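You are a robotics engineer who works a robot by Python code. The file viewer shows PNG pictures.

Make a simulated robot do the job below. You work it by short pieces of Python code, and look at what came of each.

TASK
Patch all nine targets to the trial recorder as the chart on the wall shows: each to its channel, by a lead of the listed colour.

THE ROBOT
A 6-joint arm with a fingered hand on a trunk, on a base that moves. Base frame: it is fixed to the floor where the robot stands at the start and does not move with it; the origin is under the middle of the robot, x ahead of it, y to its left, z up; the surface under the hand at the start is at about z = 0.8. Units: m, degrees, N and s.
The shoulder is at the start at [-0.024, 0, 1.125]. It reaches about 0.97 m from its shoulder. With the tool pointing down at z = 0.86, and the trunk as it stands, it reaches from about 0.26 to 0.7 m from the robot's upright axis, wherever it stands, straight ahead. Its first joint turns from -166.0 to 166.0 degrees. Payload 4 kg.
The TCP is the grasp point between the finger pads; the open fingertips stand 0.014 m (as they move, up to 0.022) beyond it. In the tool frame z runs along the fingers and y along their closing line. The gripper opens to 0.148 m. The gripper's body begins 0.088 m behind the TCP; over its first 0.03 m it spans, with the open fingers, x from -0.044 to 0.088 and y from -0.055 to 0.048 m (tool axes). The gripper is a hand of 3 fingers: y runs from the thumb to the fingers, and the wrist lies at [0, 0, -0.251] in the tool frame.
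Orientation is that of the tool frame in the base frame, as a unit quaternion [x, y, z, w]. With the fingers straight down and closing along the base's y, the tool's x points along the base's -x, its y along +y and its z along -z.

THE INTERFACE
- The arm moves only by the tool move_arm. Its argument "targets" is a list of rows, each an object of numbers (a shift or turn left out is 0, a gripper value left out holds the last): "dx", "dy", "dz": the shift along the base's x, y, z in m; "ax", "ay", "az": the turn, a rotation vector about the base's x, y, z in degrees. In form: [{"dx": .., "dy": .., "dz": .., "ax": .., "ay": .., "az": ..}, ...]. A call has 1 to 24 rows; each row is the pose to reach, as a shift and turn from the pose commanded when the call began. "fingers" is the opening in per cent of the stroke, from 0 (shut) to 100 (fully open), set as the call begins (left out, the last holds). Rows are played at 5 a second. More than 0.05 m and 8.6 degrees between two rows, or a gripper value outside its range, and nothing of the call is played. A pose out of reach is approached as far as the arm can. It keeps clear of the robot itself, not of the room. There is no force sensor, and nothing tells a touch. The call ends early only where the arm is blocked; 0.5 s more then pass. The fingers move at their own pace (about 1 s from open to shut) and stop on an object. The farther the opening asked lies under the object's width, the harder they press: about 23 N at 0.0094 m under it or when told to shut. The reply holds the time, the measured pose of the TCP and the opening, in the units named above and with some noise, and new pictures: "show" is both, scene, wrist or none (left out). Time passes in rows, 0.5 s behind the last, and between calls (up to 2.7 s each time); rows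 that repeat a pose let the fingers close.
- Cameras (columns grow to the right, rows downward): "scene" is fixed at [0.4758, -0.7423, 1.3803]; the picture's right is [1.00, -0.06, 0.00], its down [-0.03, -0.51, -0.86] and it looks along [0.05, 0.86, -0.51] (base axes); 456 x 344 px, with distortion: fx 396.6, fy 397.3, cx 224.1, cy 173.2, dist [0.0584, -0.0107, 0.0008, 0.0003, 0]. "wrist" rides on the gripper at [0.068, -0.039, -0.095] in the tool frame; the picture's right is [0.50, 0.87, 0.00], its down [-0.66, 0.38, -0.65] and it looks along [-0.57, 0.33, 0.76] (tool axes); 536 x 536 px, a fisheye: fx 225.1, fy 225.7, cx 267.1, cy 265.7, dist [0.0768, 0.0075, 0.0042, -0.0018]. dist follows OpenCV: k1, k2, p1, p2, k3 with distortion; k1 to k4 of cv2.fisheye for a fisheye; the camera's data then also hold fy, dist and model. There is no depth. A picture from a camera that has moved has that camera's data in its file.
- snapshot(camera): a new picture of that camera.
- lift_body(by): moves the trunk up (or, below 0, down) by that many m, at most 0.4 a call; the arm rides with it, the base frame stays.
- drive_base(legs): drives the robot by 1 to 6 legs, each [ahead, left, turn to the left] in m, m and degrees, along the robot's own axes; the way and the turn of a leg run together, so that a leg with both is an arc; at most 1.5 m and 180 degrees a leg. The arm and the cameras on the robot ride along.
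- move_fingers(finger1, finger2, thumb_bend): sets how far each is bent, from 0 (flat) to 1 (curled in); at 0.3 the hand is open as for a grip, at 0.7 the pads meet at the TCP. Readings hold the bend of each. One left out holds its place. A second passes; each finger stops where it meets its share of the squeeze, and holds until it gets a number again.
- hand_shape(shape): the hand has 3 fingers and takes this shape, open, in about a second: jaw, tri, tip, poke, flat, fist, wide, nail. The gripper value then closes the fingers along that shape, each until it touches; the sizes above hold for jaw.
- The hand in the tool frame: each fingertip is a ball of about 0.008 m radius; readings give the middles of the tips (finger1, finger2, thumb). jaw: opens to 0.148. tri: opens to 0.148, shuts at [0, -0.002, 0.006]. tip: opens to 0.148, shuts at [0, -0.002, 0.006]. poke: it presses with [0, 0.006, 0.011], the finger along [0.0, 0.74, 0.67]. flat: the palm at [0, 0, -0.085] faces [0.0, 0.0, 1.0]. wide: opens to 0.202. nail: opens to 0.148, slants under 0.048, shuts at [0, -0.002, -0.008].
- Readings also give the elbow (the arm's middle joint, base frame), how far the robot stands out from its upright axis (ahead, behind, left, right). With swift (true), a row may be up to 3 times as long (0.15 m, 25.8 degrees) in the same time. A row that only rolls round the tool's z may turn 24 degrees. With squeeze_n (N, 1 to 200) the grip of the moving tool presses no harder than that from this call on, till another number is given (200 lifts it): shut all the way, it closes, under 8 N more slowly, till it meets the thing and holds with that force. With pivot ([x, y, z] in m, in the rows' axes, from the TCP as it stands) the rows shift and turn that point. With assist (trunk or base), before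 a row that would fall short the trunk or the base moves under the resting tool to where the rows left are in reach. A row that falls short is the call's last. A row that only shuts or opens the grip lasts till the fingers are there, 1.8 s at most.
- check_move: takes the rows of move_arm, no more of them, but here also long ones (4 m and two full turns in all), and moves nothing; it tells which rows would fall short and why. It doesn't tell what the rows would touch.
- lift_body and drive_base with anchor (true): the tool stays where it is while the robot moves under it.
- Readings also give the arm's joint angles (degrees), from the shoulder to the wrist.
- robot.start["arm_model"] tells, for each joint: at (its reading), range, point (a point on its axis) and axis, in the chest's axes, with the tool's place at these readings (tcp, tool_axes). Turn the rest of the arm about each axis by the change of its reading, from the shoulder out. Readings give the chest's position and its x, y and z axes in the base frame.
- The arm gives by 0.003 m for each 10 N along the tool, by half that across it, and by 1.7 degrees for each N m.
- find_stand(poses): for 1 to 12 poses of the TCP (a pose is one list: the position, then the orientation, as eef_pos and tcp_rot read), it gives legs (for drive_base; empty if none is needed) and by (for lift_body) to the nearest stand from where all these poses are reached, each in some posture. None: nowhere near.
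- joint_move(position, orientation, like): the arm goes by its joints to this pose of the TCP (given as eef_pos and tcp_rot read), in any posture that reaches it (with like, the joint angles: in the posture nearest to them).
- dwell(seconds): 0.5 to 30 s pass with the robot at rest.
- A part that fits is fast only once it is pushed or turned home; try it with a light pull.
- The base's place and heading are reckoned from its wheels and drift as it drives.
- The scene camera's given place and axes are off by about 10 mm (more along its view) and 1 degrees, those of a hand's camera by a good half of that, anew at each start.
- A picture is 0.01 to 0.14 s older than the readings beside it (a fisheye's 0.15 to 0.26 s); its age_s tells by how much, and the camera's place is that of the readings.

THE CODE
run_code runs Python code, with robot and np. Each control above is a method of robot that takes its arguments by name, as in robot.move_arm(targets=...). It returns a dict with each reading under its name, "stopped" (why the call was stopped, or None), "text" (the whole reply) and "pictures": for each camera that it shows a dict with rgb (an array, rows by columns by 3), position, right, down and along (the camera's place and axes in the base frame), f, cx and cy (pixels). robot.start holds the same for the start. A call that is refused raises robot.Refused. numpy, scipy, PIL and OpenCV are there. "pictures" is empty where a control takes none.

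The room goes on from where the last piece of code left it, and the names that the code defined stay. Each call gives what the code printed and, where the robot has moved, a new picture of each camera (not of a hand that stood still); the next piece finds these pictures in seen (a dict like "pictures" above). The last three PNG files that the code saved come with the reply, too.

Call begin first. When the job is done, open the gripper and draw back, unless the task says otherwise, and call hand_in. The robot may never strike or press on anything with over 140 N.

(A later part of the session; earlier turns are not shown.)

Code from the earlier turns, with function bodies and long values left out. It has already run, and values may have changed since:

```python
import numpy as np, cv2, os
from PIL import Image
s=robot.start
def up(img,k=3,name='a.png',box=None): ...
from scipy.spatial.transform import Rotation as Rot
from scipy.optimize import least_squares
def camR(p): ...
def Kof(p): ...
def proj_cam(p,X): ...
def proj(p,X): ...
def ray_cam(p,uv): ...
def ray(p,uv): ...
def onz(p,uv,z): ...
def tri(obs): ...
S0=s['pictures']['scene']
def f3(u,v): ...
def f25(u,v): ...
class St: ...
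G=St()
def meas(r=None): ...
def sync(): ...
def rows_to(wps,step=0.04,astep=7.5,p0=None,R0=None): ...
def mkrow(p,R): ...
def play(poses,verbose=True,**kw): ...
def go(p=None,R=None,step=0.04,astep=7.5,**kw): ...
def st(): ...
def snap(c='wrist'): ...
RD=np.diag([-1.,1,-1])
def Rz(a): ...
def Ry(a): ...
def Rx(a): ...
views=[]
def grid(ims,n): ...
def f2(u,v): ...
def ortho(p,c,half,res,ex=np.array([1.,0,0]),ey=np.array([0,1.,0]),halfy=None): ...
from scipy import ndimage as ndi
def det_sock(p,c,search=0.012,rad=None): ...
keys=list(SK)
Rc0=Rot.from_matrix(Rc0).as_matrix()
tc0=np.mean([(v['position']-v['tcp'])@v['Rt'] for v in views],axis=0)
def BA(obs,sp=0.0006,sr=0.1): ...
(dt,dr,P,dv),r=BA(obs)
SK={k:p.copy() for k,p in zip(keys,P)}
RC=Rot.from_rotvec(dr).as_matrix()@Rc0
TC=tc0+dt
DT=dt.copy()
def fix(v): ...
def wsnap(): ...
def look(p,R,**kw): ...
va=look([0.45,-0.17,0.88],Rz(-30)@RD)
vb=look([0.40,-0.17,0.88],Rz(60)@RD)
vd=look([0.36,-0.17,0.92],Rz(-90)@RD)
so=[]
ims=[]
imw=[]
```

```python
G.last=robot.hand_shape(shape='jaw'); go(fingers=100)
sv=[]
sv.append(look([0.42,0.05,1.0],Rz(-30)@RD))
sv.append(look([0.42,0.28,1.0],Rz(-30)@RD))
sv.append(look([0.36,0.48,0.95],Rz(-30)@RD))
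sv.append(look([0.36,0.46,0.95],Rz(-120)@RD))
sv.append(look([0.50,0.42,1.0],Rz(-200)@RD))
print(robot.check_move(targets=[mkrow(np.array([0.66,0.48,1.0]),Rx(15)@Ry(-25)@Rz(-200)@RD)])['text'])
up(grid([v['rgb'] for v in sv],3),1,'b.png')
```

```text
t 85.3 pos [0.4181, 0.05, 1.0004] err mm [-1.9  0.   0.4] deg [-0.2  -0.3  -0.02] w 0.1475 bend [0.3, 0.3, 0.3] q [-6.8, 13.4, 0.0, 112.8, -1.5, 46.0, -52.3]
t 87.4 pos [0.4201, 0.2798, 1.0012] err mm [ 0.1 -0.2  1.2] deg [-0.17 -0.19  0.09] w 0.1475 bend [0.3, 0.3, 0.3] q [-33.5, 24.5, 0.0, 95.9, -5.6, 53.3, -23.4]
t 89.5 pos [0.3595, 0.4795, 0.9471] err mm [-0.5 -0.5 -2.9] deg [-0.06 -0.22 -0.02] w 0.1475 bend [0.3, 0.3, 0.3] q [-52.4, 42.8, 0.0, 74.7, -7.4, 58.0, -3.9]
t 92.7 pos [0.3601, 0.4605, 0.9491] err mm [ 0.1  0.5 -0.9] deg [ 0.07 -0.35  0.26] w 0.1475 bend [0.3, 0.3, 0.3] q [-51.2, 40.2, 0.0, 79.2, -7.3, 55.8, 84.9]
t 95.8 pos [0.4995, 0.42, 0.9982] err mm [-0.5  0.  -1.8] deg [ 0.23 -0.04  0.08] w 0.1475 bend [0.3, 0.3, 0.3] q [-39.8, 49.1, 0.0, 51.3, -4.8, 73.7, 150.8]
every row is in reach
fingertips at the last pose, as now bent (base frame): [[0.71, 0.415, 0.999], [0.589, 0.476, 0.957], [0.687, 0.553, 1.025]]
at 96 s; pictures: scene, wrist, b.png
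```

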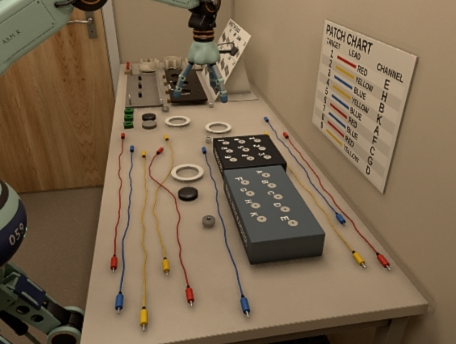

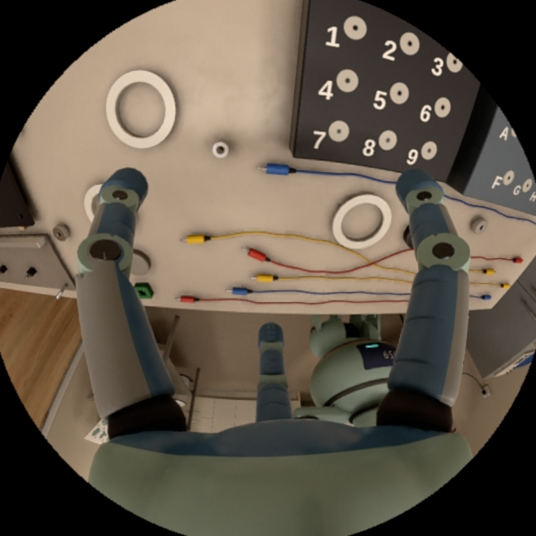

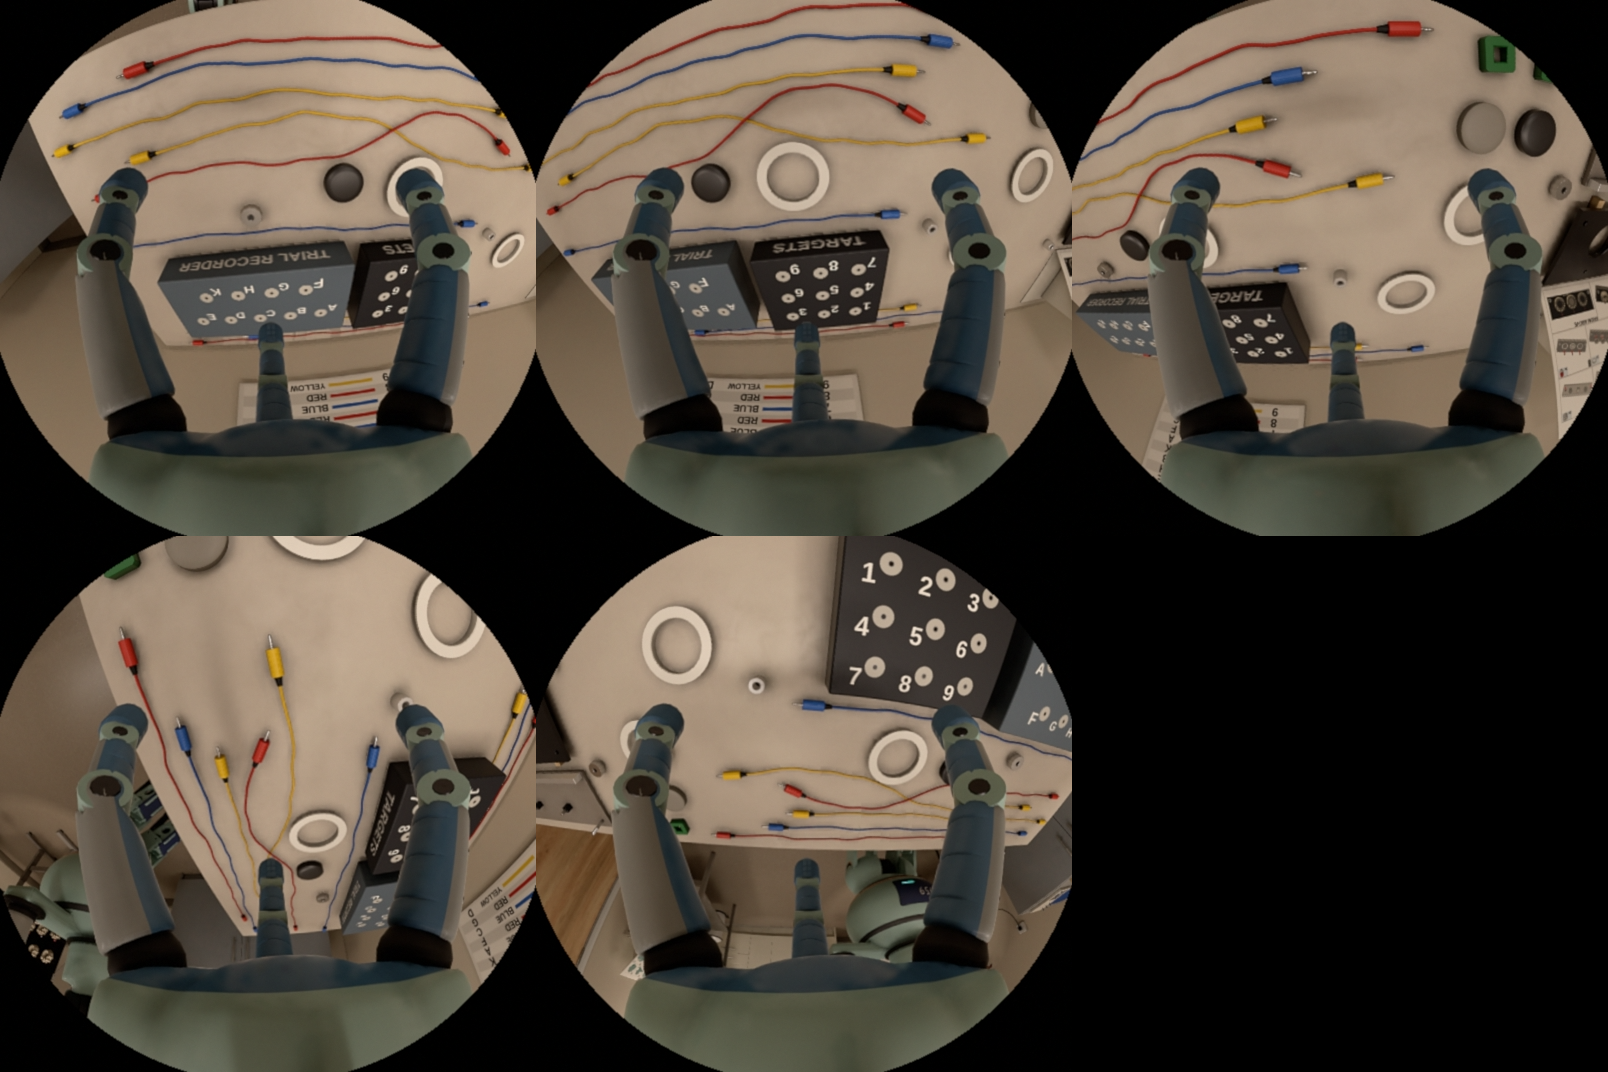

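```python
sv.append(look([0.66,0.48,1.0],Rx(15)@Ry(-25)@Rz(-200)@RD))
sv.append(look([0.73,0.2,1.0],Ry(-25)@Rz(-200)@RD))
sv.append(look([0.76,-0.05,1.0],Ry(-25)@Rz(-200)@RD))
# mask of the open hand in the wrist picture
stack=np.array([v['rgb'] for v in views[3:]]).astype(float)
md=np.median(stack,0)
HM=np.zeros((536,536),np.uint8)
for poly in [[(95,185),(110,165),(135,165),(152,185),(140,230),(138,275),(178,385),(190,425),(100,445),(100,410),(72,250),(85,225)],[(392,185),(405,165),(430,165),(448,195),(475,245),(460,400),(458,445),(372,430),(376,395),(412,250)],[(256,330),(270,318),(285,330),(296,425),(252,425)],[(60,536),(85,440),(230,420),(300,415),(470,430),(490,536)]]:
    cv2.fillPoly(HM,[np.array(poly)],1)
yy,xx=np.mgrid[:536,:536]; HM[np.hypot(xx-267,yy-266)>278]=1
def mosaic(vs,z=0.806,x0=0.15,x1=0.92,y0=-0.33,y1=0.75,res=0.0007,name='a.png',mask=HM):
    ys=np.arange(y1,y0,-res); xs=np.arange(x1,x0,-res)
    Y,X=np.meshgrid(ys,xs); Z=np.full(X.shape,z)
    if 'BOX' in globals():
        for c,h,a,zt in BOX:
            u=(X-c[0])*np.cos(a)+(Y-c[1])*np.sin(a); w=-(X-c[0])*np.sin(a)+(Y-c[1])*np.cos(a)
            Z[(abs(u)<h[0])&(abs(w)<h[1])]=zt
    Pn=np.c_[X.ravel(),Y.ravel(),Z.ravel()]
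    best=np.full(X.shape,1e9); out=np.zeros(X.shape+(3,),np.uint8)
    for v in vs:
        uv=proj(v,Pn).astype(np.float32).reshape(X.shape+(2,))
        im=cv2.remap(v['rgb'],uv[...,0],uv[...,1],cv2.INTER_CUBIC)
        m=cv2.remap(mask if v['model']=='fisheye' else np.zeros((344,456),np.uint8),uv[...,0],uv[...,1],cv2.INTER_NEAREST,borderValue=1)
        d=Pn-v['position']; sc=(np.hypot(d[:,0],d[:,1])+0.3*np.linalg.norm(d,axis=1)).reshape(X.shape)+m*1e10
        k=sc<best; out[k]=im[k]; best[k]=sc[k]
    for x in np.arange(np.ceil(x0*10)/10,x1,0.1):
        j=int((x1-x)/res); cv2.line(out,(0,j),(15,j),(0,255,0)); cv2.putText(out,'%.1f'%x,(16,j+4),0,0.45,(0,255,0))
        for y in np.arange(np.ceil(y0*10)/10,y1,0.1):
            i=int((y1-y)/res); cv2.drawMarker(out,(i,j),(0,160,0),cv2.MARKER_CROSS,7)
    for y in np.arange(np.ceil(y0*10)/10,y1,0.1):
        i=int((y1-y)/res); cv2.putText(out,'%.1f'%y,(i-12,14),0,0.45,(0,255,0))
    if name: Image.fromarray(out).save(name)
    return out
# box corners
print(onz(views[1],[f2(*q) for q in [(411,226),(787,401),(622,611),(340,526)]],0.8542))
print(onz(views[13],[(236,27),(74,159)],0.8643), onz(views[2],[f2(*q) for q in [(558,336),(577,555),(126,427)]],0.8643))
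m0=mosaic(views)
up(grid([v['rgb'] for v in sv[5:]],3),1,'b.png')
```

```text
t 98.0 pos [0.6607, 0.4791, 0.9985] err mm [ 0.7 -0.9 -1.5] deg [-0.03  0.16 -0.12] w 0.1475 bend [0.3, 0.3, 0.3] q [-36.9, 66.2, 0.0, 21.3, -9.0, 57.9, 151.8]
t 100.6 pos [0.7298, 0.2005, 0.9984] err mm [-0.2  0.5 -1.6] deg [-0.1   0.29 -0.18] w 0.1475 bend [0.3, 0.3, 0.3] q [-17.7, 50.7, 0.0, 48.9, -12.4, 49.9, 133.2]
t 102.9 pos [0.7593, -0.0494, 0.9997] err mm [-0.7  0.6 -0.3] deg [-0.1   0.29 -0.18] w 0.1475 bend [0.3, 0.3, 0.3] q [4.3, 50.7, 0.0, 48.4, 2.9, 48.7, 104.6]
[[0.5463 0.2024 0.8542]
 [0.5216 0.3955 0.8542]
 [0.6954 0.4179 0.8542]
 [0.7163 0.2227 0.8542]]
[[ 0.577  -0.1209  0.8643]
 [ 0.7293 -0.1019  0.8643]] [[ 0.5405  0.1723  0.8643]
 [ 0.694   0.1913  0.8643]
 [ 0.5763 -0.1184  0.8643]]
at 103 s; pictures: scene, wrist, a.png, b.png
```

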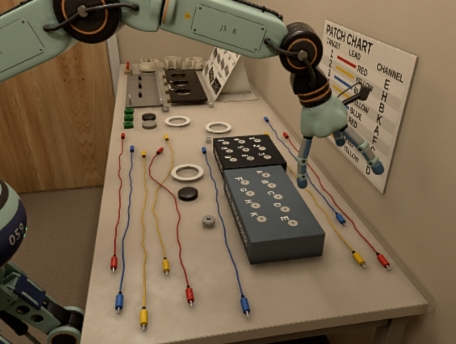

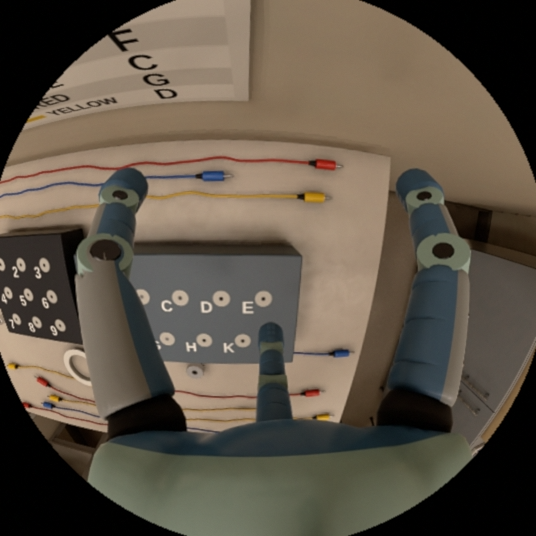

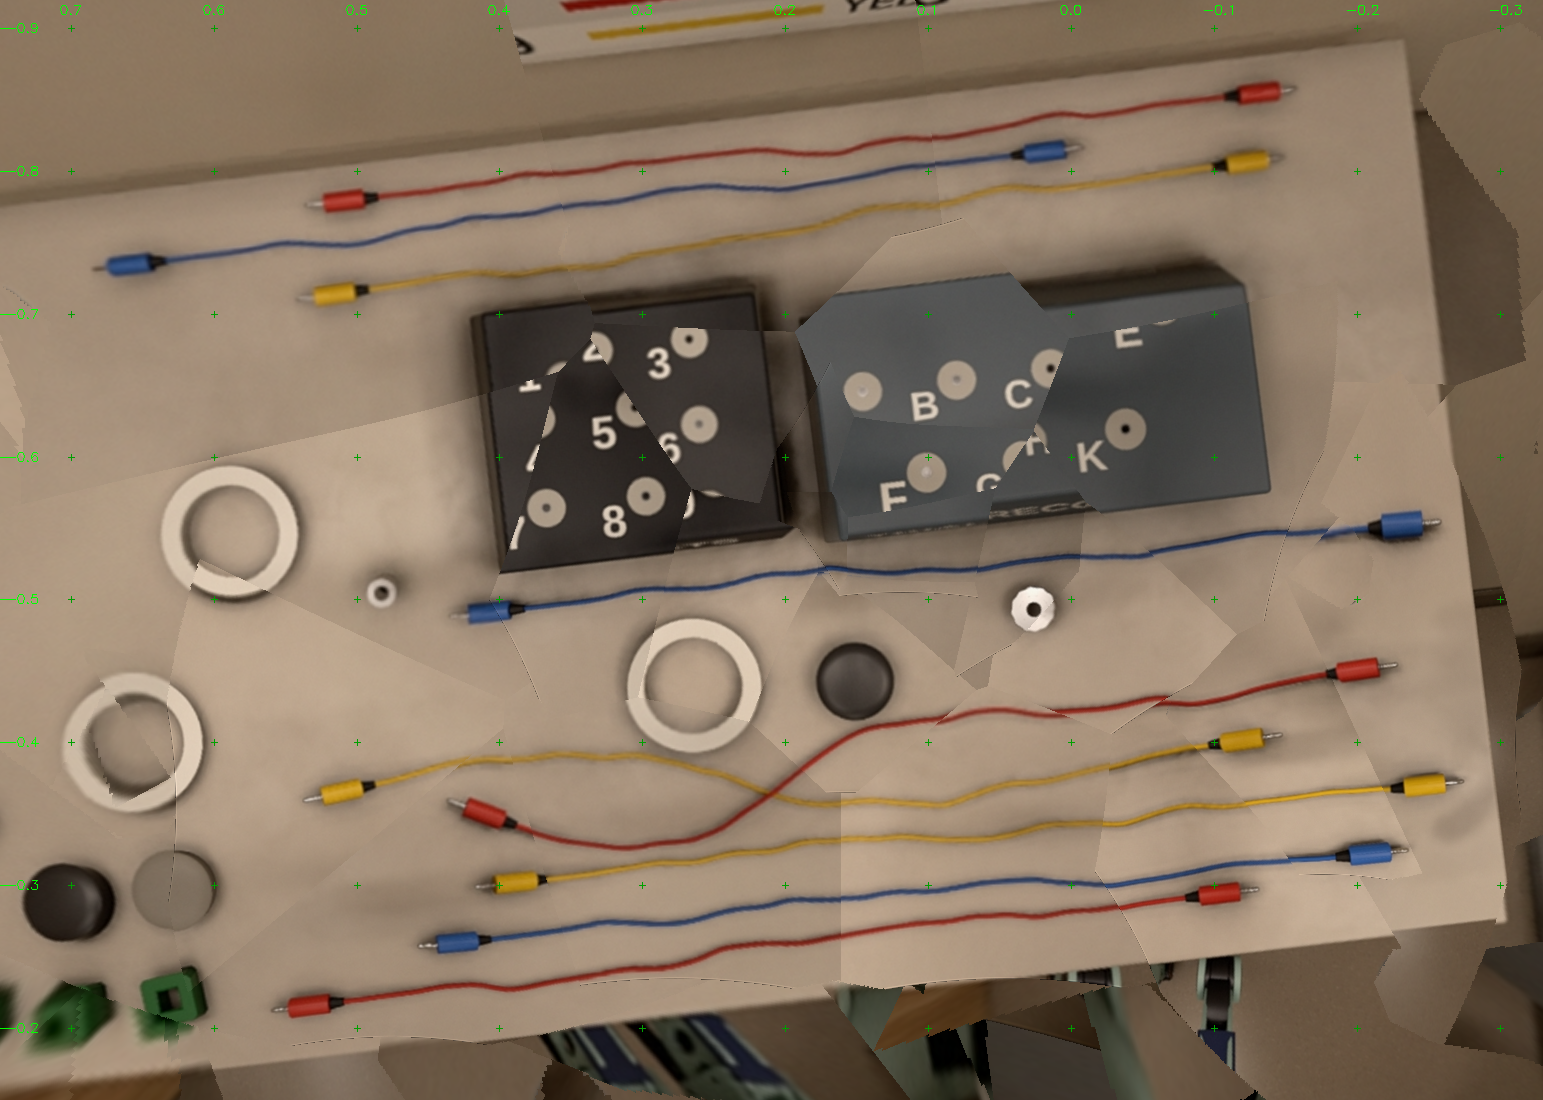

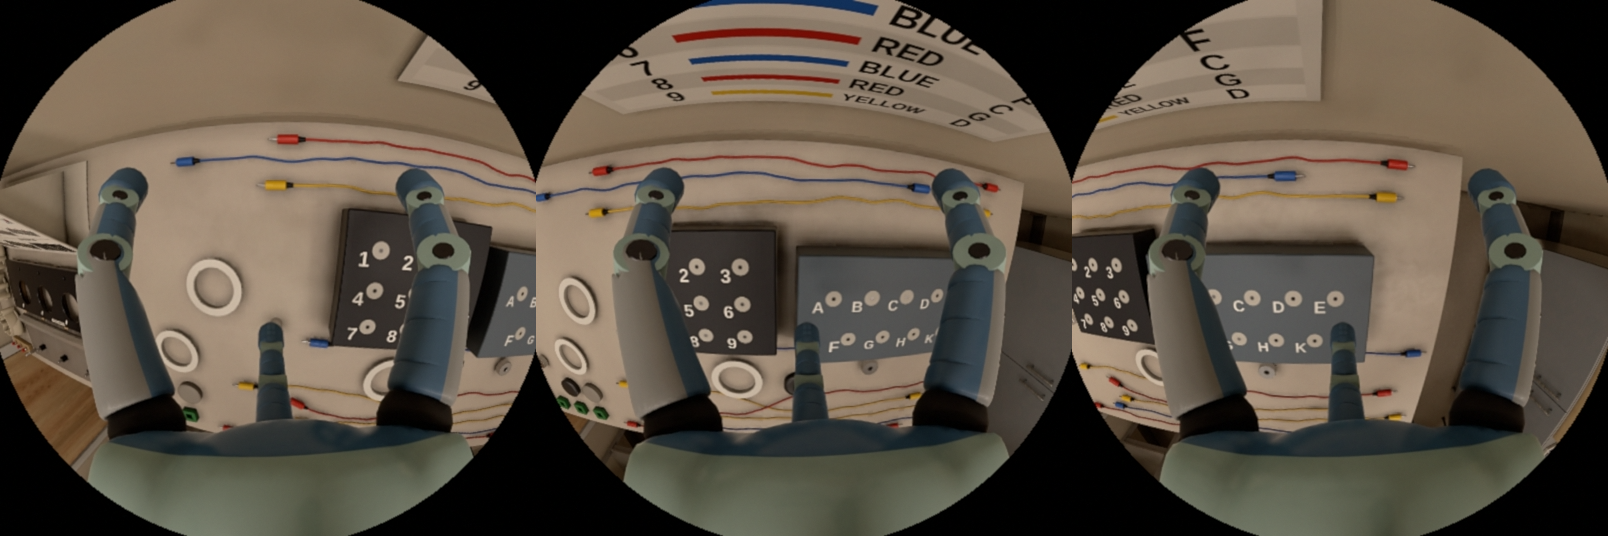

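```python
TA=np.arctan2(*(lambda d:(-d[0],d[1]))(SK['A']-SK['E'])); print(np.degrees(TA))
E1=np.array([np.cos(TA),np.sin(TA),0]); E2=np.array([-np.sin(TA),np.cos(TA),0]); EZ=np.array([0,0,1.])
def T(s_,t_,z=0): return E1*s_+E2*t_+EZ*z
def toT(p): p=np.array(p); return np.array([p@E1,p@E2,p[...,2]]).T
ZT=0.803
BOX=[(T(0.635,-0.041),(0.077,0.148),TA,0.8643),(T(0.652,0.2335),(0.0865,0.098),TA,0.8542)]
for k in SK: print(k,toT(SK[k]),end=' ')
# ---- plug silhouette model
RB,LB,LP,LBOOT=0.0065,0.028,0.014,0.009
def basis(d):
    a=np.cross(d,[0.3,0.5,0.81]); a/=np.linalg.norm(a); return a,np.cross(d,a)
_an=np.linspace(0,2*np.pi,28,endpoint=False)
def ring(c,d,r):
    a,b=basis(d); return c+r*(np.cos(_an)[:,None]*a+np.sin(_an)[:,None]*b)
from scipy.spatial import ConvexHull
def sdf(uv,px):
    h=ConvexHull(uv); return (px@h.equations[:,:2].T+h.equations[:,2]).max(1)
def plug_parts(c,d):
    f=c+d*LB/2; b=c-d*LB/2
    return dict(barrel=np.vstack([ring(f,d,RB),ring(b,d,RB)]),boot=np.vstack([ring(b,d,0.0041),ring(b-d*LBOOT,d,0.0026)]),pin=np.vstack([ring(f,d,0.0019),ring(f+d*(LP-0.0015),d,0.0018),ring(f+d*LP,d,0.0005)]))
def colorness(rgb,col):
    x=rgb.astype(float)+4; r,g,b=x[...,0],x[...,1],x[...,2]
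    if col=='r': return np.clip(((r-g)/(r+g+10)-0.14)/0.36,0,1)
    if col=='y': return np.clip(((g-b)/(g+b+10)-0.14)/0.45,0,1)*np.clip((g/r-0.45)/0.15,0,1)
    if col=='b': return np.clip(((b-r)/(b+r+10)+0.10)/0.52,0,1)
def draw_plug(v,c,d,k=6,half=45,extra=None):
    u0=np.round(proj(v,c)[0]).astype(int); im=cv2.copyMakeBorder(v['rgb'],200,200,200,200,0)
    x0,y0=u0[0]-half,u0[1]-half
    im=cv2.resize(im[y0+200:y0+200+2*half,x0+200:x0+200+2*half],None,fx=k,fy=k,interpolation=cv2.INTER_CUBIC)
    def q(uv): return np.round(((uv-[x0,y0]+0.5)*k-0.5)*16).astype(np.int32)
    for n,Pn in plug_parts(c,d).items():
        uv=proj(v,Pn); cv2.polylines(im,[q(uv[ConvexHull(uv).vertices])],True,(0,255,0),1,cv2.LINE_AA,4)
    for Pn in (extra or []): cv2.polylines(im,[q(proj(v,Pn))],True,(255,0,255),1,cv2.LINE_AA,4)
    return im
def sil_setup(v,c,d,col,margin=5,occ=None):
    uv=proj(v,plug_parts(c,d)['barrel']); lo=np.maximum(np.floor(uv.min(0)-margin-1),0).astype(int); hi=np.minimum(np.ceil(uv.max(0)+margin+1),np.array(v['rgb'].shape[1::-1])-1).astype(int)
    Y,X=np.mgrid[lo[1]:hi[1]+1,lo[0]:hi[0]+1]; px=np.c_[X.ravel(),Y.ravel()].astype(float)
    keep=sdf(uv,px)<margin
    if occ is not None: keep&=~occ(px)
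    px=px[keep]; al=colorness(v['rgb'],col)[px[:,1].astype(int),px[:,0].astype(int)]
    return px,al
def sil_res(v,c,d,px,al,dil=0.,sg=0.45):
    Pp=plug_parts(c,d); m=1/(1+np.exp(np.clip((sdf(proj(v,Pp['barrel']),px)-dil)/sg,-30,30)))
    ax=(v['position']-c)@d
    if ax<-LB/2: m=m/(1+np.exp(np.clip(-(sdf(proj(v,Pp['boot']),px)-dil)/sg,-30,30)))
    if ax>LB/2: m=m/(1+np.exp(np.clip(-(sdf(proj(v,Pp['pin']),px)-dil)/sg,-30,30)))
    return m-al
def find_plug(v,col,c0,yaw0,z=0.8095,search=0.025):
    c0=np.array([c0[0],c0[1],z]); res=0.0005
    im,a,b=ortho(v,c0,search+0.02,res); m=(colorness(im,col)>0.6).astype(np.uint8)
    m=cv2.morphologyEx(m,cv2.MORPH_OPEN,cv2.getStructuringElement(cv2.MORPH_ELLIPSE,(15,15)))
    lab,n=ndi.label(m); best=None
    for i in range(1,n+1):
        ys,xs=np.nonzero(lab==i); ar=len(xs)*res*res*1e6; cc=np.array([a[xs].mean(),b[ys].mean()])
        if 220<ar<800 and (best is None or np.linalg.norm(cc)<best[0]):
            e=np.linalg.eigh(np.cov(a[xs],b[ys]))[1][:,1]; best=(np.linalg.norm(cc),cc,e)
    if best is None: return None
    c=c0+np.r_[best[1],0]; e=best[2]
    if e@[np.cos(np.radians(yaw0)),np.sin(np.radians(yaw0))]<0: e=-e
    x=np.array([c[0],c[1],np.arctan2(e[1],e[0]),0])
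    def un(x): return np.array([x[0],x[1],z]),np.array([np.cos(x[2]),np.sin(x[2]),0])
    for it in range(2):
        px,al=sil_setup(v,*un(x),col,4)
        so=least_squares(lambda x:sil_res(v,*un(x),px,al,x[3]),x,x_scale=[1e-3,1e-3,0.05,1],loss='soft_l1',f_scale=0.2,diff_step=None); x=so.x
    return un(x)+(np.sqrt(np.mean(so.fun**2)),x[3])
PL0={'r1R':(0.294,-0.104,-83),'b1R':(0.323,-0.21,-83),'y1R':(0.371,-0.247,-83),'y2R':(0.402,-0.12,-83),'r2R':(0.451,-0.2,-83),'b2R':(0.553,-0.232,-83),'y3R':(0.806,-0.124,-83),'b3R':(0.813,0.018,-83),'r3R':(0.855,-0.132,-83),
'r1L':(0.216,0.533,97),'b1L':(0.26,0.43,97),'y1L':(0.302,0.388,97),'y2L':(0.366,0.511,97),'r2L':(0.351,0.411,65),'b2L':(0.491,0.407,97),'y3L':(0.714,0.516,97),'b3L':(0.735,0.66,97),'r3L':(0.78,0.51,97)}
PL={}; ims=[]
for k,(x,y,yw) in PL0.items():
    c0=np.array([x,y,0.8095]); cand=[]
    for v in views:
        uv=proj(v,c0)[0]
        if 15<uv.min() and uv.max()<520 and not HM[int(uv[1])-12:int(uv[1])+12,int(uv[0])-12:int(uv[0])+12].any(): cand.append((np.linalg.norm(c0-v['position']),len(cand),v))
    cand.sort(); out=[find_plug(v,k[0],c0,yw) for _,_,v in cand[:3]]
    print(k,[(np.round(o[0][:2]*1e3,1),round(np.degrees(np.arctan2(o[1][1],o[1][0])),1),round(o[2],2),round(o[3],1)) for o in out if o])
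    o=[(o,v[2]) for o,v in zip(out,cand) if o][0]; PL[k]=o[0][:2]; ims.append(draw_plug(o[1],*PL[k],k=3,half=42))
up(grid(ims,6),1,'a.png')
```

```text
6.911480025039672
K [ 0.5981 -0.1201  0.8644] H [ 0.5982 -0.0684  0.8643] G [ 0.5982 -0.0166  0.8643] F [0.5982 0.0353 0.8643] E [ 0.66   -0.1462  0.8642] D [ 0.66   -0.0944  0.8643] C [ 0.6601 -0.0426  0.8642] B [0.66   0.0094 0.8642] A [0.66   0.0612 0.8642] 9 [0.5978 0.1774 0.8543] 8 [0.598  0.2333 0.8543] 7 [0.5981 0.2892 0.8542] 6 [0.6478 0.1773 0.8543] 5 [0.6479 0.2332 0.8542] 4 [0.648  0.2892 0.8541] 3 [0.6977 0.1772 0.8541] 2 [0.6979 0.2331 0.8541] 1 [0.6981 0.2891 0.854 ] r1R [(array([ 294.9, -103.2]), np.float64(-83.2), np.float64(0.1), np.float64(0.0)), (array([ 295.9, -104.9]), np.float64(-82.8), np.float64(0.14), np.float64(-0.4)), (array([ 295.9, -100.2]), np.float64(-82.9), np.float64(0.12), np.float64(-0.2))]
b1R [(array([ 323.4, -207.2]), np.float64(-84.4), np.float64(0.1), np.float64(-0.4)), (array([ 323.2, -207.5]), np.float64(-84.6), np.float64(0.1), np.float64(-0.4)), (array([ 322.4, -206.2]), np.float64(-84.6), np.float64(0.09), np.float64(-0.4))]
y1R [(array([ 371.3, -246.2]), np.float64(-84.0), np.float64(0.1), np.float64(-0.1)), (array([ 371.5, -245.5]), np.float64(-83.8), np.float64(0.1), np.float64(-0.3)), (array([ 370.7, -244.7]), np.float64(-84.4), np.float64(0.15), np.float64(-0.3))]
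y2R [(array([ 401.2, -120.5]), np.float64(-81.5), np.float64(0.1), np.float64(-0.2)), (array([ 401.3, -118.8]), np.float64(-81.7), np.float64(0.1), np.float64(-0.1))]
r2R [(array([ 450.2, -201.1]), np.float64(-81.6), np.float64(0.11), np.float64(-0.2)), (array([ 449.9, -200.2]), np.float64(-81.2), np.float64(0.11), np.float64(-0.2)), (array([ 450.4, -199.3]), np.float64(-81.9), np.float64(0.11), np.float64(-0.3))]
b2R [(array([ 549.4, -230.9]), np.float64(-84.5), np.float64(0.12), np.float64(-0.4)), (array([ 549.5, -230.3]), np.float64(-84.9), np.float64(0.1), np.float64(-0.7)), (array([ 550.9, -229.9]), np.float64(-84.8), np.float64(0.09), np.float64(-0.6))]
y3R [(array([ 801.2, -118.2]), np.float64(-80.8), np.float64(0.11), np.float64(0.1)), (array([ 806.5, -119.6]), np.float64(-82.2), np.float64(0.11), np.float64(-0.2)), (array([ 801.1, -115.9]), np.float64(-79.4), np.float64(0.12), np.float64(-0.4))]
b3R [(array([813.8,  18.5]), np.float64(-83.0), np.float64(0.1), np.float64(-0.4)), (array([810.6,  22.4]), np.float64(-82.4), np.float64(0.13), np.float64(-0.5)), (array([809.6,  21.1]), np.float64(-83.3), np.float64(0.09), np.float64(-0.6))]
r3R [(array([ 854.2, -128.2]), np.float64(-83.0), np.float64(0.1), np.float64(-0.2)), (array([ 848.9, -126.5]), np.float64(-83.9), np.float64(0.11), np.float64(-0.0)), (array([ 849.6, -124.5]), np.float64(-85.3), np.float64(0.11), np.float64(-0.5))]
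r1L [(array([217.3, 531.6]), np.float64(97.0), np.float64(0.11), np.float64(-0.2)), (array([218.6, 533.1]), np.float64(97.5), np.float64(0.1), np.float64(-0.1)), (array([220.4, 533. ]), np.float64(98.0), np.float64(0.11), np.float64(-0.8))]
b1L [(array([260.8, 430.6]), np.float64(95.2), np.float64(0.09), np.float64(-0.4)), (array([261.8, 432. ]), np.float64(95.5), np.float64(0.09), np.float64(-0.5)), (array([263.5, 431.7]), np.float64(95.5), np.float64(0.08), np.float64(-0.8))]
y1L [(array([302.1, 391. ]), np.float64(96.3), np.float64(0.1), np.float64(-0.2)), (array([303.2, 392.6]), np.float64(96.1), np.float64(0.13), np.float64(-0.4)), (array([302.5, 389. ]), np.float64(96.1), np.float64(0.1), np.float64(-0.3))]
y2L [(array([365.9, 511. ]), np.float64(102.7), np.float64(0.12), np.float64(-0.2)), (array([364.5, 509. ]), np.float64(103.1), np.float64(0.12), np.float64(-0.3)), (array([368.3, 510.3]), np.float64(104.1), np.float64(0.11), np.float64(-0.5))]
r2L [(array([349.4, 411.9]), np.float64(69.7), np.float64(0.1), np.float64(-0.2)), (array([350.5, 413.7]), np.float64(69.4), np.float64(0.1), np.float64(-0.4)), (array([349.8, 410. ]), np.float64(69.3), np.float64(0.1), np.float64(-0.3))]
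b2L [(array([492.9, 408.5]), np.float64(95.6), np.float64(0.09), np.float64(-0.4)), (array([490.8, 408.6]), np.float64(95.8), np.float64(0.1), np.float64(-0.5)), (array([489.5, 406.5]), np.float64(95.0), np.float64(0.09), np.float64(-0.6))]
y3L [(array([714.5, 513.8]), np.float64(98.3), np.float64(0.11), np.float64(-0.3)), (array([711. , 508.3]), np.float64(98.9), np.float64(0.12), np.float64(-0.6)), (array([714.8, 508.6]), np.float64(99.3), np.float64(0.14), np.float64(-0.5))]
b3L [(array([734.5, 655.5]), np.float64(97.0), np.float64(0.08), np.float64(-0.6)), (array([728.5, 651.8]), np.float64(96.5), np.float64(0.08), np.float64(-0.9)), (array([730.5, 646.7]), np.float64(95.9), np.float64(0.09), np.float64(-0.9))]
r3L [(array([778.7, 508. ]), np.float64(96.9), np.float64(0.11), np.float64(-0.3)), (array([778.8, 502.2]), np.float64(96.6), np.float64(0.16), np.float64(-0.4)), (array([775.4, 502.6]), np.float64(98.8), np.float64(0.1), np.float64(-0.5))]
at 103 s; pictures: a.png
```

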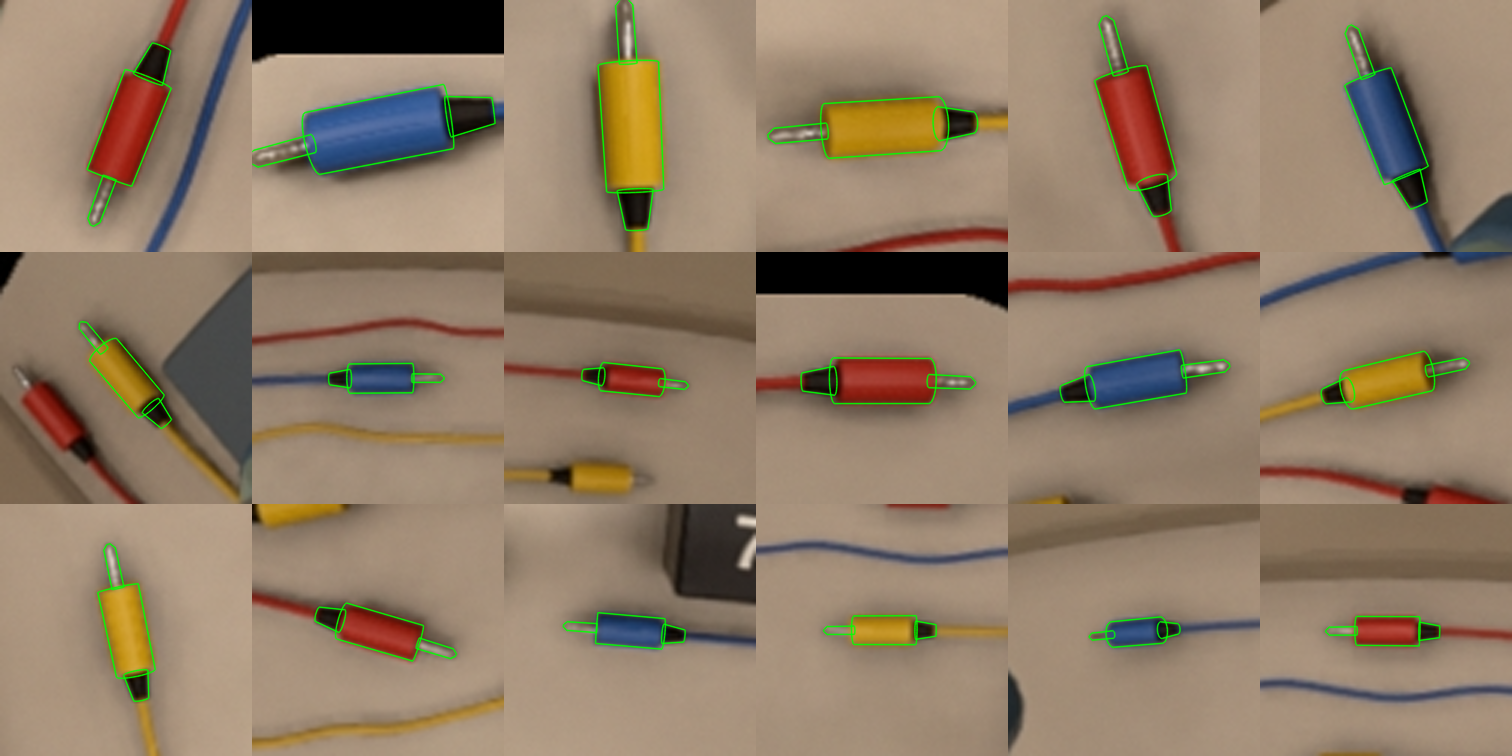

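```python
sobs=[]
for k,(c0,d0) in PL.items():
    ob=[]
    yw=np.degrees(np.arctan2(d0[1],d0[0]))
    for v in views:
        uv=proj(v,c0)[0]
        if 15<uv.min() and uv.max()<520 and np.linalg.norm(c0-v['position'])<0.45 and not HM[int(uv[1])-12:int(uv[1])+12,int(uv[0])-12:int(uv[0])+12].any():
            o=find_plug(v,k[0],c0,yw,z=0.807)
            if o and o[2]<0.135: ob.append((v,proj(v,o[0])[0]))
    if len(ob)>2:
        X,e=tri(ob); print(k,len(ob),X,np.round(np.abs(e).max(),1))
        PL[k]=(X,d0)
        if k not in('y3L','b3L','r1L'):
            uv=proj(S0,X)[0]+[-5,4]
            cs=onz(S0,uv,X[2])[0]
            try:
                px,al=sil_setup(S0,cs,d0,k[0],3)
                so=least_squares(lambda x:sil_res(S0,cs+[x[0],x[1],0],d0,px,al,x[2],0.55),[0,0,0],x_scale=[1e-3,1e-3,1])
                sobs.append((k,X,proj(S0,cs+[so.x[0],so.x[1],0])[0],np.sqrt(np.mean(so.fun**2))))
            except Exception as ex: print(ex)
for k,c in SK.items():
    cs=onz(S0,proj(S0,c)[0]+[-5,4],c[2])[0]
    o=det_sock(S0,cs,0.008)
    if o is not None: sobs.append((k,c,o[0],0))
def scam(x,base=S0):
    v=dict(base); R=Rot.from_rotvec(x[3:6]).as_matrix()@camR(S0); v['position']=S0['position']+x[:3]; v['right'],v['down'],v['along']=R.T; return v
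so=least_squares(lambda x:np.concatenate([(proj(scam(x),o[1])[0]-o[2])*(3 if len(o[0])==1 else 1) for o in sobs]),np.zeros(6),x_scale=0.01,loss='soft_l1',f_scale=0.3)
XS=so.x.copy(); print(XS[:3],np.degrees(XS[3:]))
for o in sobs: print(o[0],np.round(proj(scam(XS),o[1])[0]-o[2],2),round(o[3],2),end='; ')
```

```text
b1R 4 [ 0.3225 -0.2072  0.8065] 0.9
y2R 4 [ 0.4021 -0.1188  0.8054] 0.8
r2R 3 [ 0.4511 -0.2005  0.8074] 0.5
b2R 5 [ 0.553  -0.2312  0.8064] 0.9
y3R 3 [ 0.8065 -0.1202  0.8047] 0.6
b3R 7 [0.8139 0.0194 0.8056] 0.3
b1L 3 [0.2608 0.431  0.8074] 0.9
y1L 4 [0.3023 0.3906 0.8062] 0.7
y2L 3 [0.3659 0.5105 0.8061] 0.9
r2L 4 [0.3502 0.4119 0.8063] 0.7
b2L 9 [0.4921 0.4071 0.806 ] 1.0
[0.0004 0.0005 0.0014] [ 0.4762 -0.4504 -0.5598]
b1R [0.15 0.6 ] 0.12; y2R [0.33 0.94] 0.13; r2R [-0.04  0.06] 0.15; b2R [0.35 0.85] 0.11; y3R [0.2  0.77] 0.12; b3R [0.44 0.76] 0.08; b1L [ 0.23 -0.31] 0.05; y1L [ 0.07 -0.31] 0.08; y2L [ 0.02 -0.43] 0.08; r2L [ 0.07 -0.57] 0.11; b2L [-0.01  0.4 ] 0.06; K [-0.01 -0.22] 0; H [ 0.03 -0.07] 0; G [-0.02 -0.1 ] 0; E [-0.12 -0.06] 0; D [-0.09 -0.03] 0; C [0.04 0.07] 0; B [-0.02 -0.01] 0; A [0.03 0.04] 0; 9 [-0.02  0.06] 0; 7 [0.   0.01] 0; 6 [-0.01  0.07] 0; 3 [-0.09 -0.04] 0; 1 [0.04 0.04] 0;
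at 103 s; pictures: none, as the robot has not moved
```

```python
ZT=0.7998; ZP=ZT+RB
for k in PL:
    if abs(PL[k][0][2]-0.8095)<1e-6 or True: PL[k]=(np.r_[PL[k][0][:2],ZP],PL[k][1])
def ssnap(n=1):
    vs=[robot.snapshot(camera='scene')['pictures']['scene'] for i in range(n)]
    v=scam(XS,vs[0]); v['rgb']=np.round(np.mean([w['rgb'] for w in vs],0)).astype(np.uint8); return v
AM=s['arm_model']; JI=[0,1,3,4,5,6]
AP=np.array(AM['point'])[JI]; AA=np.array(AM['axis'])[JI]; AA/=np.linalg.norm(AA,axis=1)[:,None]; AQ=np.array(AM['at'])[JI]; AR=np.array(AM['range'])[JI]
TR0=Rot.from_matrix(np.array(AM['tool_axes']).T).as_matrix()
def chest(): return np.array(G.last['chest position']),np.array(G.last['chest axes']).T
def rod(a,t):
    K=np.array([[0,-a[2],a[1]],[a[2],0,-a[0]],[-a[1],a[0],0]]); return np.eye(3)+np.sin(t)*K+(1-np.cos(t))*K@K
def fk(q,ch=None):
    cp,cR=ch or chest(); R=cR.copy(); t=cp.copy(); pts=[]; axs=[]
    for i in range(6):
        pts.append(R@AP[i]+t); axs.append(R@AA[i])
        Ri=rod(AA[i],np.radians(q[i]-AQ[i])); t=t+R@(AP[i]-Ri@AP[i]); R=R@Ri
    return R@np.array(AM['tcp'])+t,R@TR0,np.array(pts),np.array(axs)
def qnow(): return np.array(G.last['joint angles'])[JI]
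def ik(p,R,q0=None,ch=None):
    q=(qnow() if q0 is None else np.array(q0,float)).copy()
    for it in range(60):
        pp,RR,pts,axs=fk(q,ch); e=np.r_[p-pp,0.3*Rot.from_matrix(R@RR.T).as_rotvec()]
        if np.linalg.norm(e)<1e-5: break
        J=np.vstack([np.cross(axs,pp-pts).T,0.3*axs.T]); dq=np.degrees(np.linalg.solve(J.T@J+1e-5*np.eye(6),J.T@e))
        q=np.clip(q+dq*min(1,12/np.abs(dq).max()),AR[:,0],AR[:,1])
    return q,np.linalg.norm(e)
print(fk(qnow())[0],G.last['eef_pos'])
def seg(a,b,ra,rb,n): return [np.r_[np.array(a)+(np.array(b)-np.array(a))*f,ra+(rb-ra)*f] for f in np.linspace(0,1,n)]
def finger_sph(az,pts):
    e=np.array([np.cos(np.radians(az)),np.sin(np.radians(az)),0]); Pn=[e*r*1e-3+EZ*z*1e-3 for r,z in pts]
    return seg(Pn[0],Pn[1],0.012,0.011,5)+seg(Pn[1],Pn[2],0.011,0.0095,4)[1:]+seg(Pn[2],Pn[3],0.0095,0.008,3)[1:]
def hand_sph(r=20,thumb='curl'):
    f=[(38,-92),(43+(r-8.7)*0.65,-37),(20+(r-8.7)*0.8,-13),(r,6)]
    S=finger_sph(30,f)+finger_sph(150,f)+finger_sph(270,[(38,-92),(22,-40),(-10,-30),(-29,-38)] if thumb=='curl' else f)
    for az in (30,150,270):
        e=np.array([np.cos(np.radians(az)),np.sin(np.radians(az)),0]); S+= [np.r_[e*0.033+EZ*-0.105,0.022],np.r_[e*0.024+EZ*-0.125,0.025]]
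    S+=[[0,0,-0.115,0.04],[0,0,-0.15,0.036],[0,0,-0.18,0.036],[0,0,-0.21,0.052],[0,0,-0.251,0.062]]
    S+=seg([0.035,-0.02,-0.115],[0.06,-0.035,-0.112],0.012,0.012,2)+[[0.076,-0.045,-0.107,0.022]]
    return np.array(S)
CLUT=[((0.492,0.027),0.016,0.022),((0.443,0.151),0.027,0.02),((0.440,0.264),0.047,0.015),((0.505,0.483),0.011,0.022),((0.547,0.589),0.048,0.015),((0.40,0.657),0.048,0.015),((0.297,0.63),0.028,0.02),((0.288,0.705),0.028,0.02),((0.225,0.628),0.022,0.03)]
DONE={}
WALL=0.868
def clear(p,R,q=None,S=None,ch=None,table_tips=False):
    S=hand_sph() if S is None else S
    W=S[:,:3]@R.T+p; rr=S[:,3]
    if q is not None:
        pts=fk(q,ch)[2]; A=np.array(seg(pts[2],pts[4],0.06,0.05,7)+seg(pts[1],pts[2],0.065,0.06,7)[2:]); W=np.vstack([W,A[:,:3]]); rr=np.r_[rr,A[:,3]]
    out={}
    def put(n,dd): i=int(np.argmin(dd)); out[n]=(round(dd[i]*1e3),i)
    Wt=toT(W)
    dd=W[:,2]-ZT-rr; dd[Wt[:,0]+rr<0.23]=1
    if not table_tips: dd[[8,9,18,19]]=1
    put('table',dd); put('wall',WALL-Wt[:,0]-rr)
    for n,(c,h,a,zt) in zip(('rec','tar'),BOX):
        e=np.c_[abs(Wt[:,0]-c@E1)-h[0],abs(Wt[:,1]-c@E2)-h[1],W[:,2]-zt]; put(n,np.linalg.norm(np.maximum(e,0),axis=1)+np.minimum(e.max(1),0)-rr)
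    def cyl(c,r,zt):
        e=np.c_[np.hypot(W[:,0]-c[0],W[:,1]-c[1])-r,W[:,2]-zt]; return np.linalg.norm(np.maximum(e,0),axis=1)+np.minimum(e.max(1),0)-rr
    for i,(c,r,h) in enumerate(CLUT): put('c%d'%i,cyl(c,r,ZT+h))
    for k in DONE: put('P'+k,np.minimum(cyl(SK[k],RB,SK[k][2]+0.029),cyl(SK[k],0.004,SK[k][2]+0.045)))
    return dict(sorted(out.items(),key=lambda kv:kv[1][0])[:4])
PC=np.array([0,0.0084,0.0055])
def pinchR(d,beta):
    b=np.radians(beta); z=np.cos(b)*d-np.sin(b)*EZ; y=-(np.sin(b)*d+np.cos(b)*EZ); return np.array([np.cross(y,z),y,z]).T
def pinch_pose(c,d,beta,back=0.005,h=0.0088):
    R=pinchR(d,beta); pc=np.r_[(c-d*back)[:2],ZT+h]; return pc-R@PC,R
for k in PL:
    p,R=pinch_pose(*PL[k],38); q,e=ik(p,R,[0,30,100,60 if k[2]=='L' else -60,60,0])
    best=None
    for q4 in (-60,60):
        for q6 in (-120,0,120):
            q,e=ik(p,R,[0,30,100,q4,60,q6])
            if best is None or (e<1e-3 and (best[1]>1e-3 or abs(q[3])<abs(best[0][3])-1)) or (best[1]>1e-3 and e<best[1]): best=(q,e)
    print(k,np.round(best[0]),round(best[1],3),clear(p,R,best[0]))
```

```text
[ 0.7588 -0.0503  0.9999] [0.7593, -0.0494, 0.9997]
r1R [-17.  46. 135. -86.  53.  10.] 0.0 {'table': (6, 7), 'c0': (150, 13), 'c1': (154, 39), 'c2': (186, 40)}
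b1R [   1.   45.  132. -101.   53.    7.] 0.0 {'table': (6, 7), 'c0': (169, 39), 'c1': (177, 40), 'rec': (207, 14)}
y1R [   7.   46.  124. -101.   51.   -3.] 0.0 {'table': (6, 7), 'c0': (146, 40), 'rec': (167, 32), 'c1': (182, 40)}
y2R [-11.  47. 119. -83.  54.  -8.] 0.0 {'table': (6, 7), 'c0': (65, 32), 'c1': (107, 39), 'rec': (120, 14)}
r2R [  0.  49. 111. -88.  51. -16.] 0.0 {'table': (6, 7), 'rec': (82, 14), 'c0': (94, 39), 'c1': (137, 40)}
b2R [  3.  57.  86. -75.  53. -38.] 0.0 {'rec': (-8, 32), 'table': (6, 7), 'c0': (99, 40), 'c1': (171, 40)}
y3R [ -5.  82.  23. -53.  71. -71.] 0.091 {'table': (6, 7), 'rec': (18, 4), 'wall': (28, 40), 'tar': (134, 40)}
b3R [-15.  90.   5. -49.  87. -79.] 0.133 {'wall': (-4, 40), 'table': (6, 7), 'rec': (38, 43), 'tar': (74, 39)}
r3R [ -5.  90.   4. -48.  79. -89.] 0.146 {'wall': (-26, 40), 'table': (6, 7), 'rec': (49, 43), 'c0': (145, 47)}
r1L [-49.  51. 115. 128.  41.   5.] 0.0 {'table': (6, 7), 'c8': (70, 9), 'c6': (83, 9), 'c7': (149, 9)}
b1L [-36.  48. 123. 120.  47.   1.] 0.0 {'table': (6, 7), 'c2': (103, 30), 'c1': (156, 40), 'c6': (168, 9)}
y1L [-27.  48. 120. 107.  47.   5.] 0.0 {'table': (6, 7), 'c2': (58, 30), 'c1': (120, 39), 'tar': (135, 43)}
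y2L [-35.  56.  91.  87.  43.  34.] 0.0 {'table': (6, 7), 'c3': (64, 4), 'tar': (88, 30), 'c2': (88, 39)}
r2L [-35.  48. 124. 146.  48.  -3.] 0.0 {'table': (6, 7), 'c2': (50, 3), 'tar': (122, 43), 'c3': (144, 9)}
b2L [-21.  59.  82.  76.  49.  42.] 0.0 {'tar': (-26, 4), 'table': (6, 7), 'c2': (26, 12), 'rec': (55, 40)}
y3L [-22.  90.   6.  46.  68.  94.] 0.119 {'tar': (-5, 10), 'wall': (-3, 43), 'table': (6, 7), 'rec': (102, 48)}
b3L [-28.  88.   8.  41.  61.  94.] 0.198 {'wall': (-38, 43), 'table': (6, 7), 'tar': (79, 40), 'c4': (92, 14)}
r3L [-19.  89.   6.  44.  70.  88.] 0.171 {'wall': (-64, 43), 'table': (6, 7), 'tar': (47, 12), 'rec': (106, 50)}
at 103 s; pictures: none, as the robot has not moved
```

```python
go([0.55,-0.08,1.03],Rz(-150)@RD); go([0.5,-0.12,1.0],Rz(-60)@RD); go([0.48,-0.14,0.98],RD)
def fing(**k):
    G.last=r=robot.move_fingers(**k); return r
def tips(): return np.array(G.last['fingertips'])
fing(finger1=0.55,finger2=0.55,thumb_bend=0.6); fing(thumb_bend=1.0); fing(thumb_bend=1.0)
for b in (0.6,0.62,0.64,0.66,0.68,0.62):
    r=fing(finger1=b,finger2=b); print(b,r['bend'],r['fingertips'])
c,d=PL['r2R']; p,R=pinch_pose(c,d,38)
go(p+[0,0,0.10],R); st(); go(p+[0,0,0.035],R); G.last=robot.dwell(seconds=0.5); st()
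v=wsnap(); o=find_plug(v,'r',c,-82,z=ZP); print(c,o)
up(v['rgb'],2,'a.png'); up(draw_plug(v,*o[:2]),1,'b.png')
```

```text
0.6 [0.6, 0.6, 0.99] [[0.0229, 0.0131, 0.0058], [-0.0232, 0.0139, 0.0058], [0.0003, 0.0278, -0.0378]]
0.62 [0.62, 0.62, 1.0] [[0.0196, 0.0103, 0.006], [-0.0192, 0.0121, 0.0064], [0.0003, 0.0278, -0.0378]]
0.64 [0.64, 0.64, 1.0] [[0.0156, 0.0094, 0.0049], [-0.0169, 0.0107, 0.0055], [0.0003, 0.0278, -0.0378]]
0.66 [0.66, 0.66, 0.99] [[0.0131, 0.0073, 0.0065], [-0.014, 0.0081, 0.0052], [0.0003, 0.0278, -0.0378]]
0.68 [0.68, 0.68, 1.0] [[0.0099, 0.0064, 0.006], [-0.0092, 0.006, 0.0063], [-0.0002, 0.0279, -0.0407]]
0.62 [0.62, 0.62, 1.0] [[0.0195, 0.0113, 0.0068], [-0.0189, 0.0113, 0.0063], [-0.0002, 0.0286, -0.0397]]
t 122.1 pos [0.4499, -0.1958, 0.9171] err mm [-0.6  0.5 -1.5] deg [-0.02  0.28  0.02] w 0.0361 bend [0.62, 0.62, 1.0] q [0.1, 34.6, 0.0, 115.5, -80.6, 52.1, -28.7]
t 123.4 pos [0.451, -0.1958, 0.8529] err mm [ 0.5  0.5 -0.7] deg [-0.01  0.12 -0.03] w 0.036 bend [0.62, 0.62, 1.0] q [0.1, 43.8, 0.0, 112.8, -85.7, 51.4, -20.5]
[ 0.4511 -0.2005  0.8063] None
Traceback (most recent call last):
  File "code15", line 12, in <module>
    up(v['rgb'],2,'a.png'); up(draw_plug(v,*o[:2]),1,'b.png')
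                                            ~^^^^
TypeError: 'NoneType' object is not subscriptable
at 123 s; pictures: scene, wrist, a.png
```

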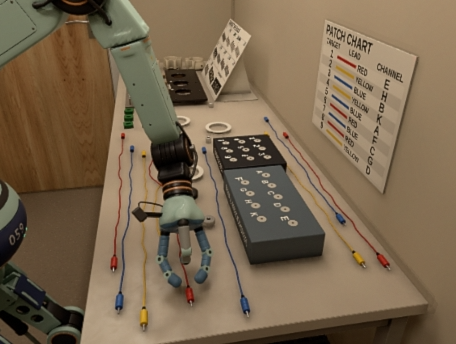

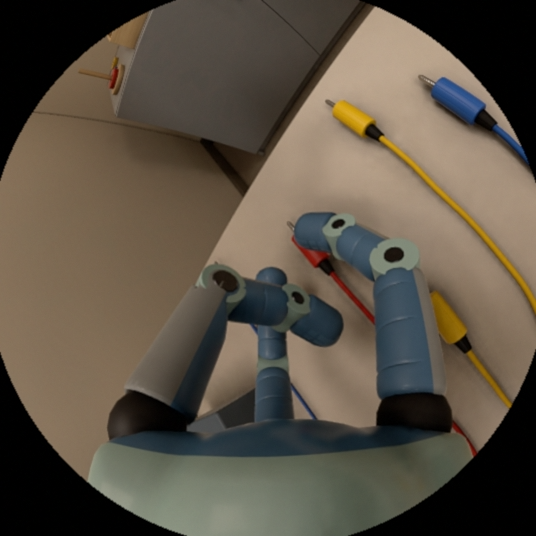

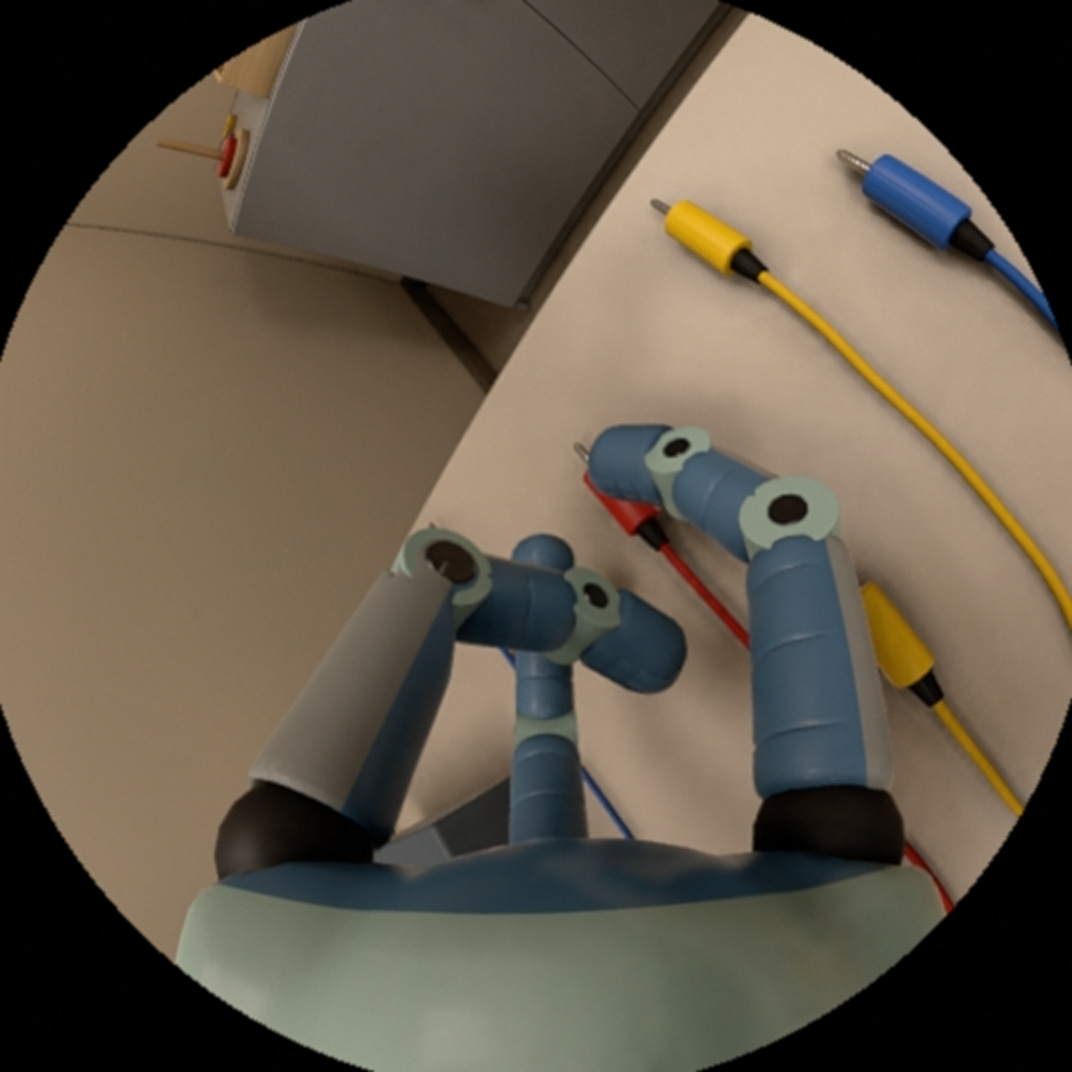

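```python
go(p+[0,0,0.006],R,step=0.01); G.last=robot.dwell(seconds=0.5); st()
v=wsnap(); o=find_plug(v,'r',c,-82,z=ZP); print(c,o)
def tipsW(v): return tips()@v['Rt'].T+v['tcp']
print(tipsW(v))
def ballring(v,X,r=0.008):
    d=X-v['position']; return ring(X,d/np.linalg.norm(d),r)
up(draw_plug(v,c,d,k=8,half=60,extra=[ballring(v,X) for X in tipsW(v)]),1,'b.png')
```

```text
t 124.9 pos [0.4501, -0.1958, 0.8248] err mm [-0.4  0.5  0.2] deg [0.14 0.18 0.07] w 0.0361 bend [0.62, 0.62, 1.0] q [0.0, 48.0, 0.0, 111.2, -87.7, 51.2, -17.2]
[ 0.4511 -0.2005  0.8063] (array([ 0.4509, -0.1998,  0.8063]), array([ 0.135 , -0.9908,  0.    ]), np.float64(0.12858593492568698), np.float64(0.09934030022983535))
[[ 0.4304 -0.1956  0.8092]
 [ 0.4684 -0.1896  0.8094]
 [ 0.443  -0.1475  0.824 ]]
at 125 s; pictures: scene, wrist, b.png
```

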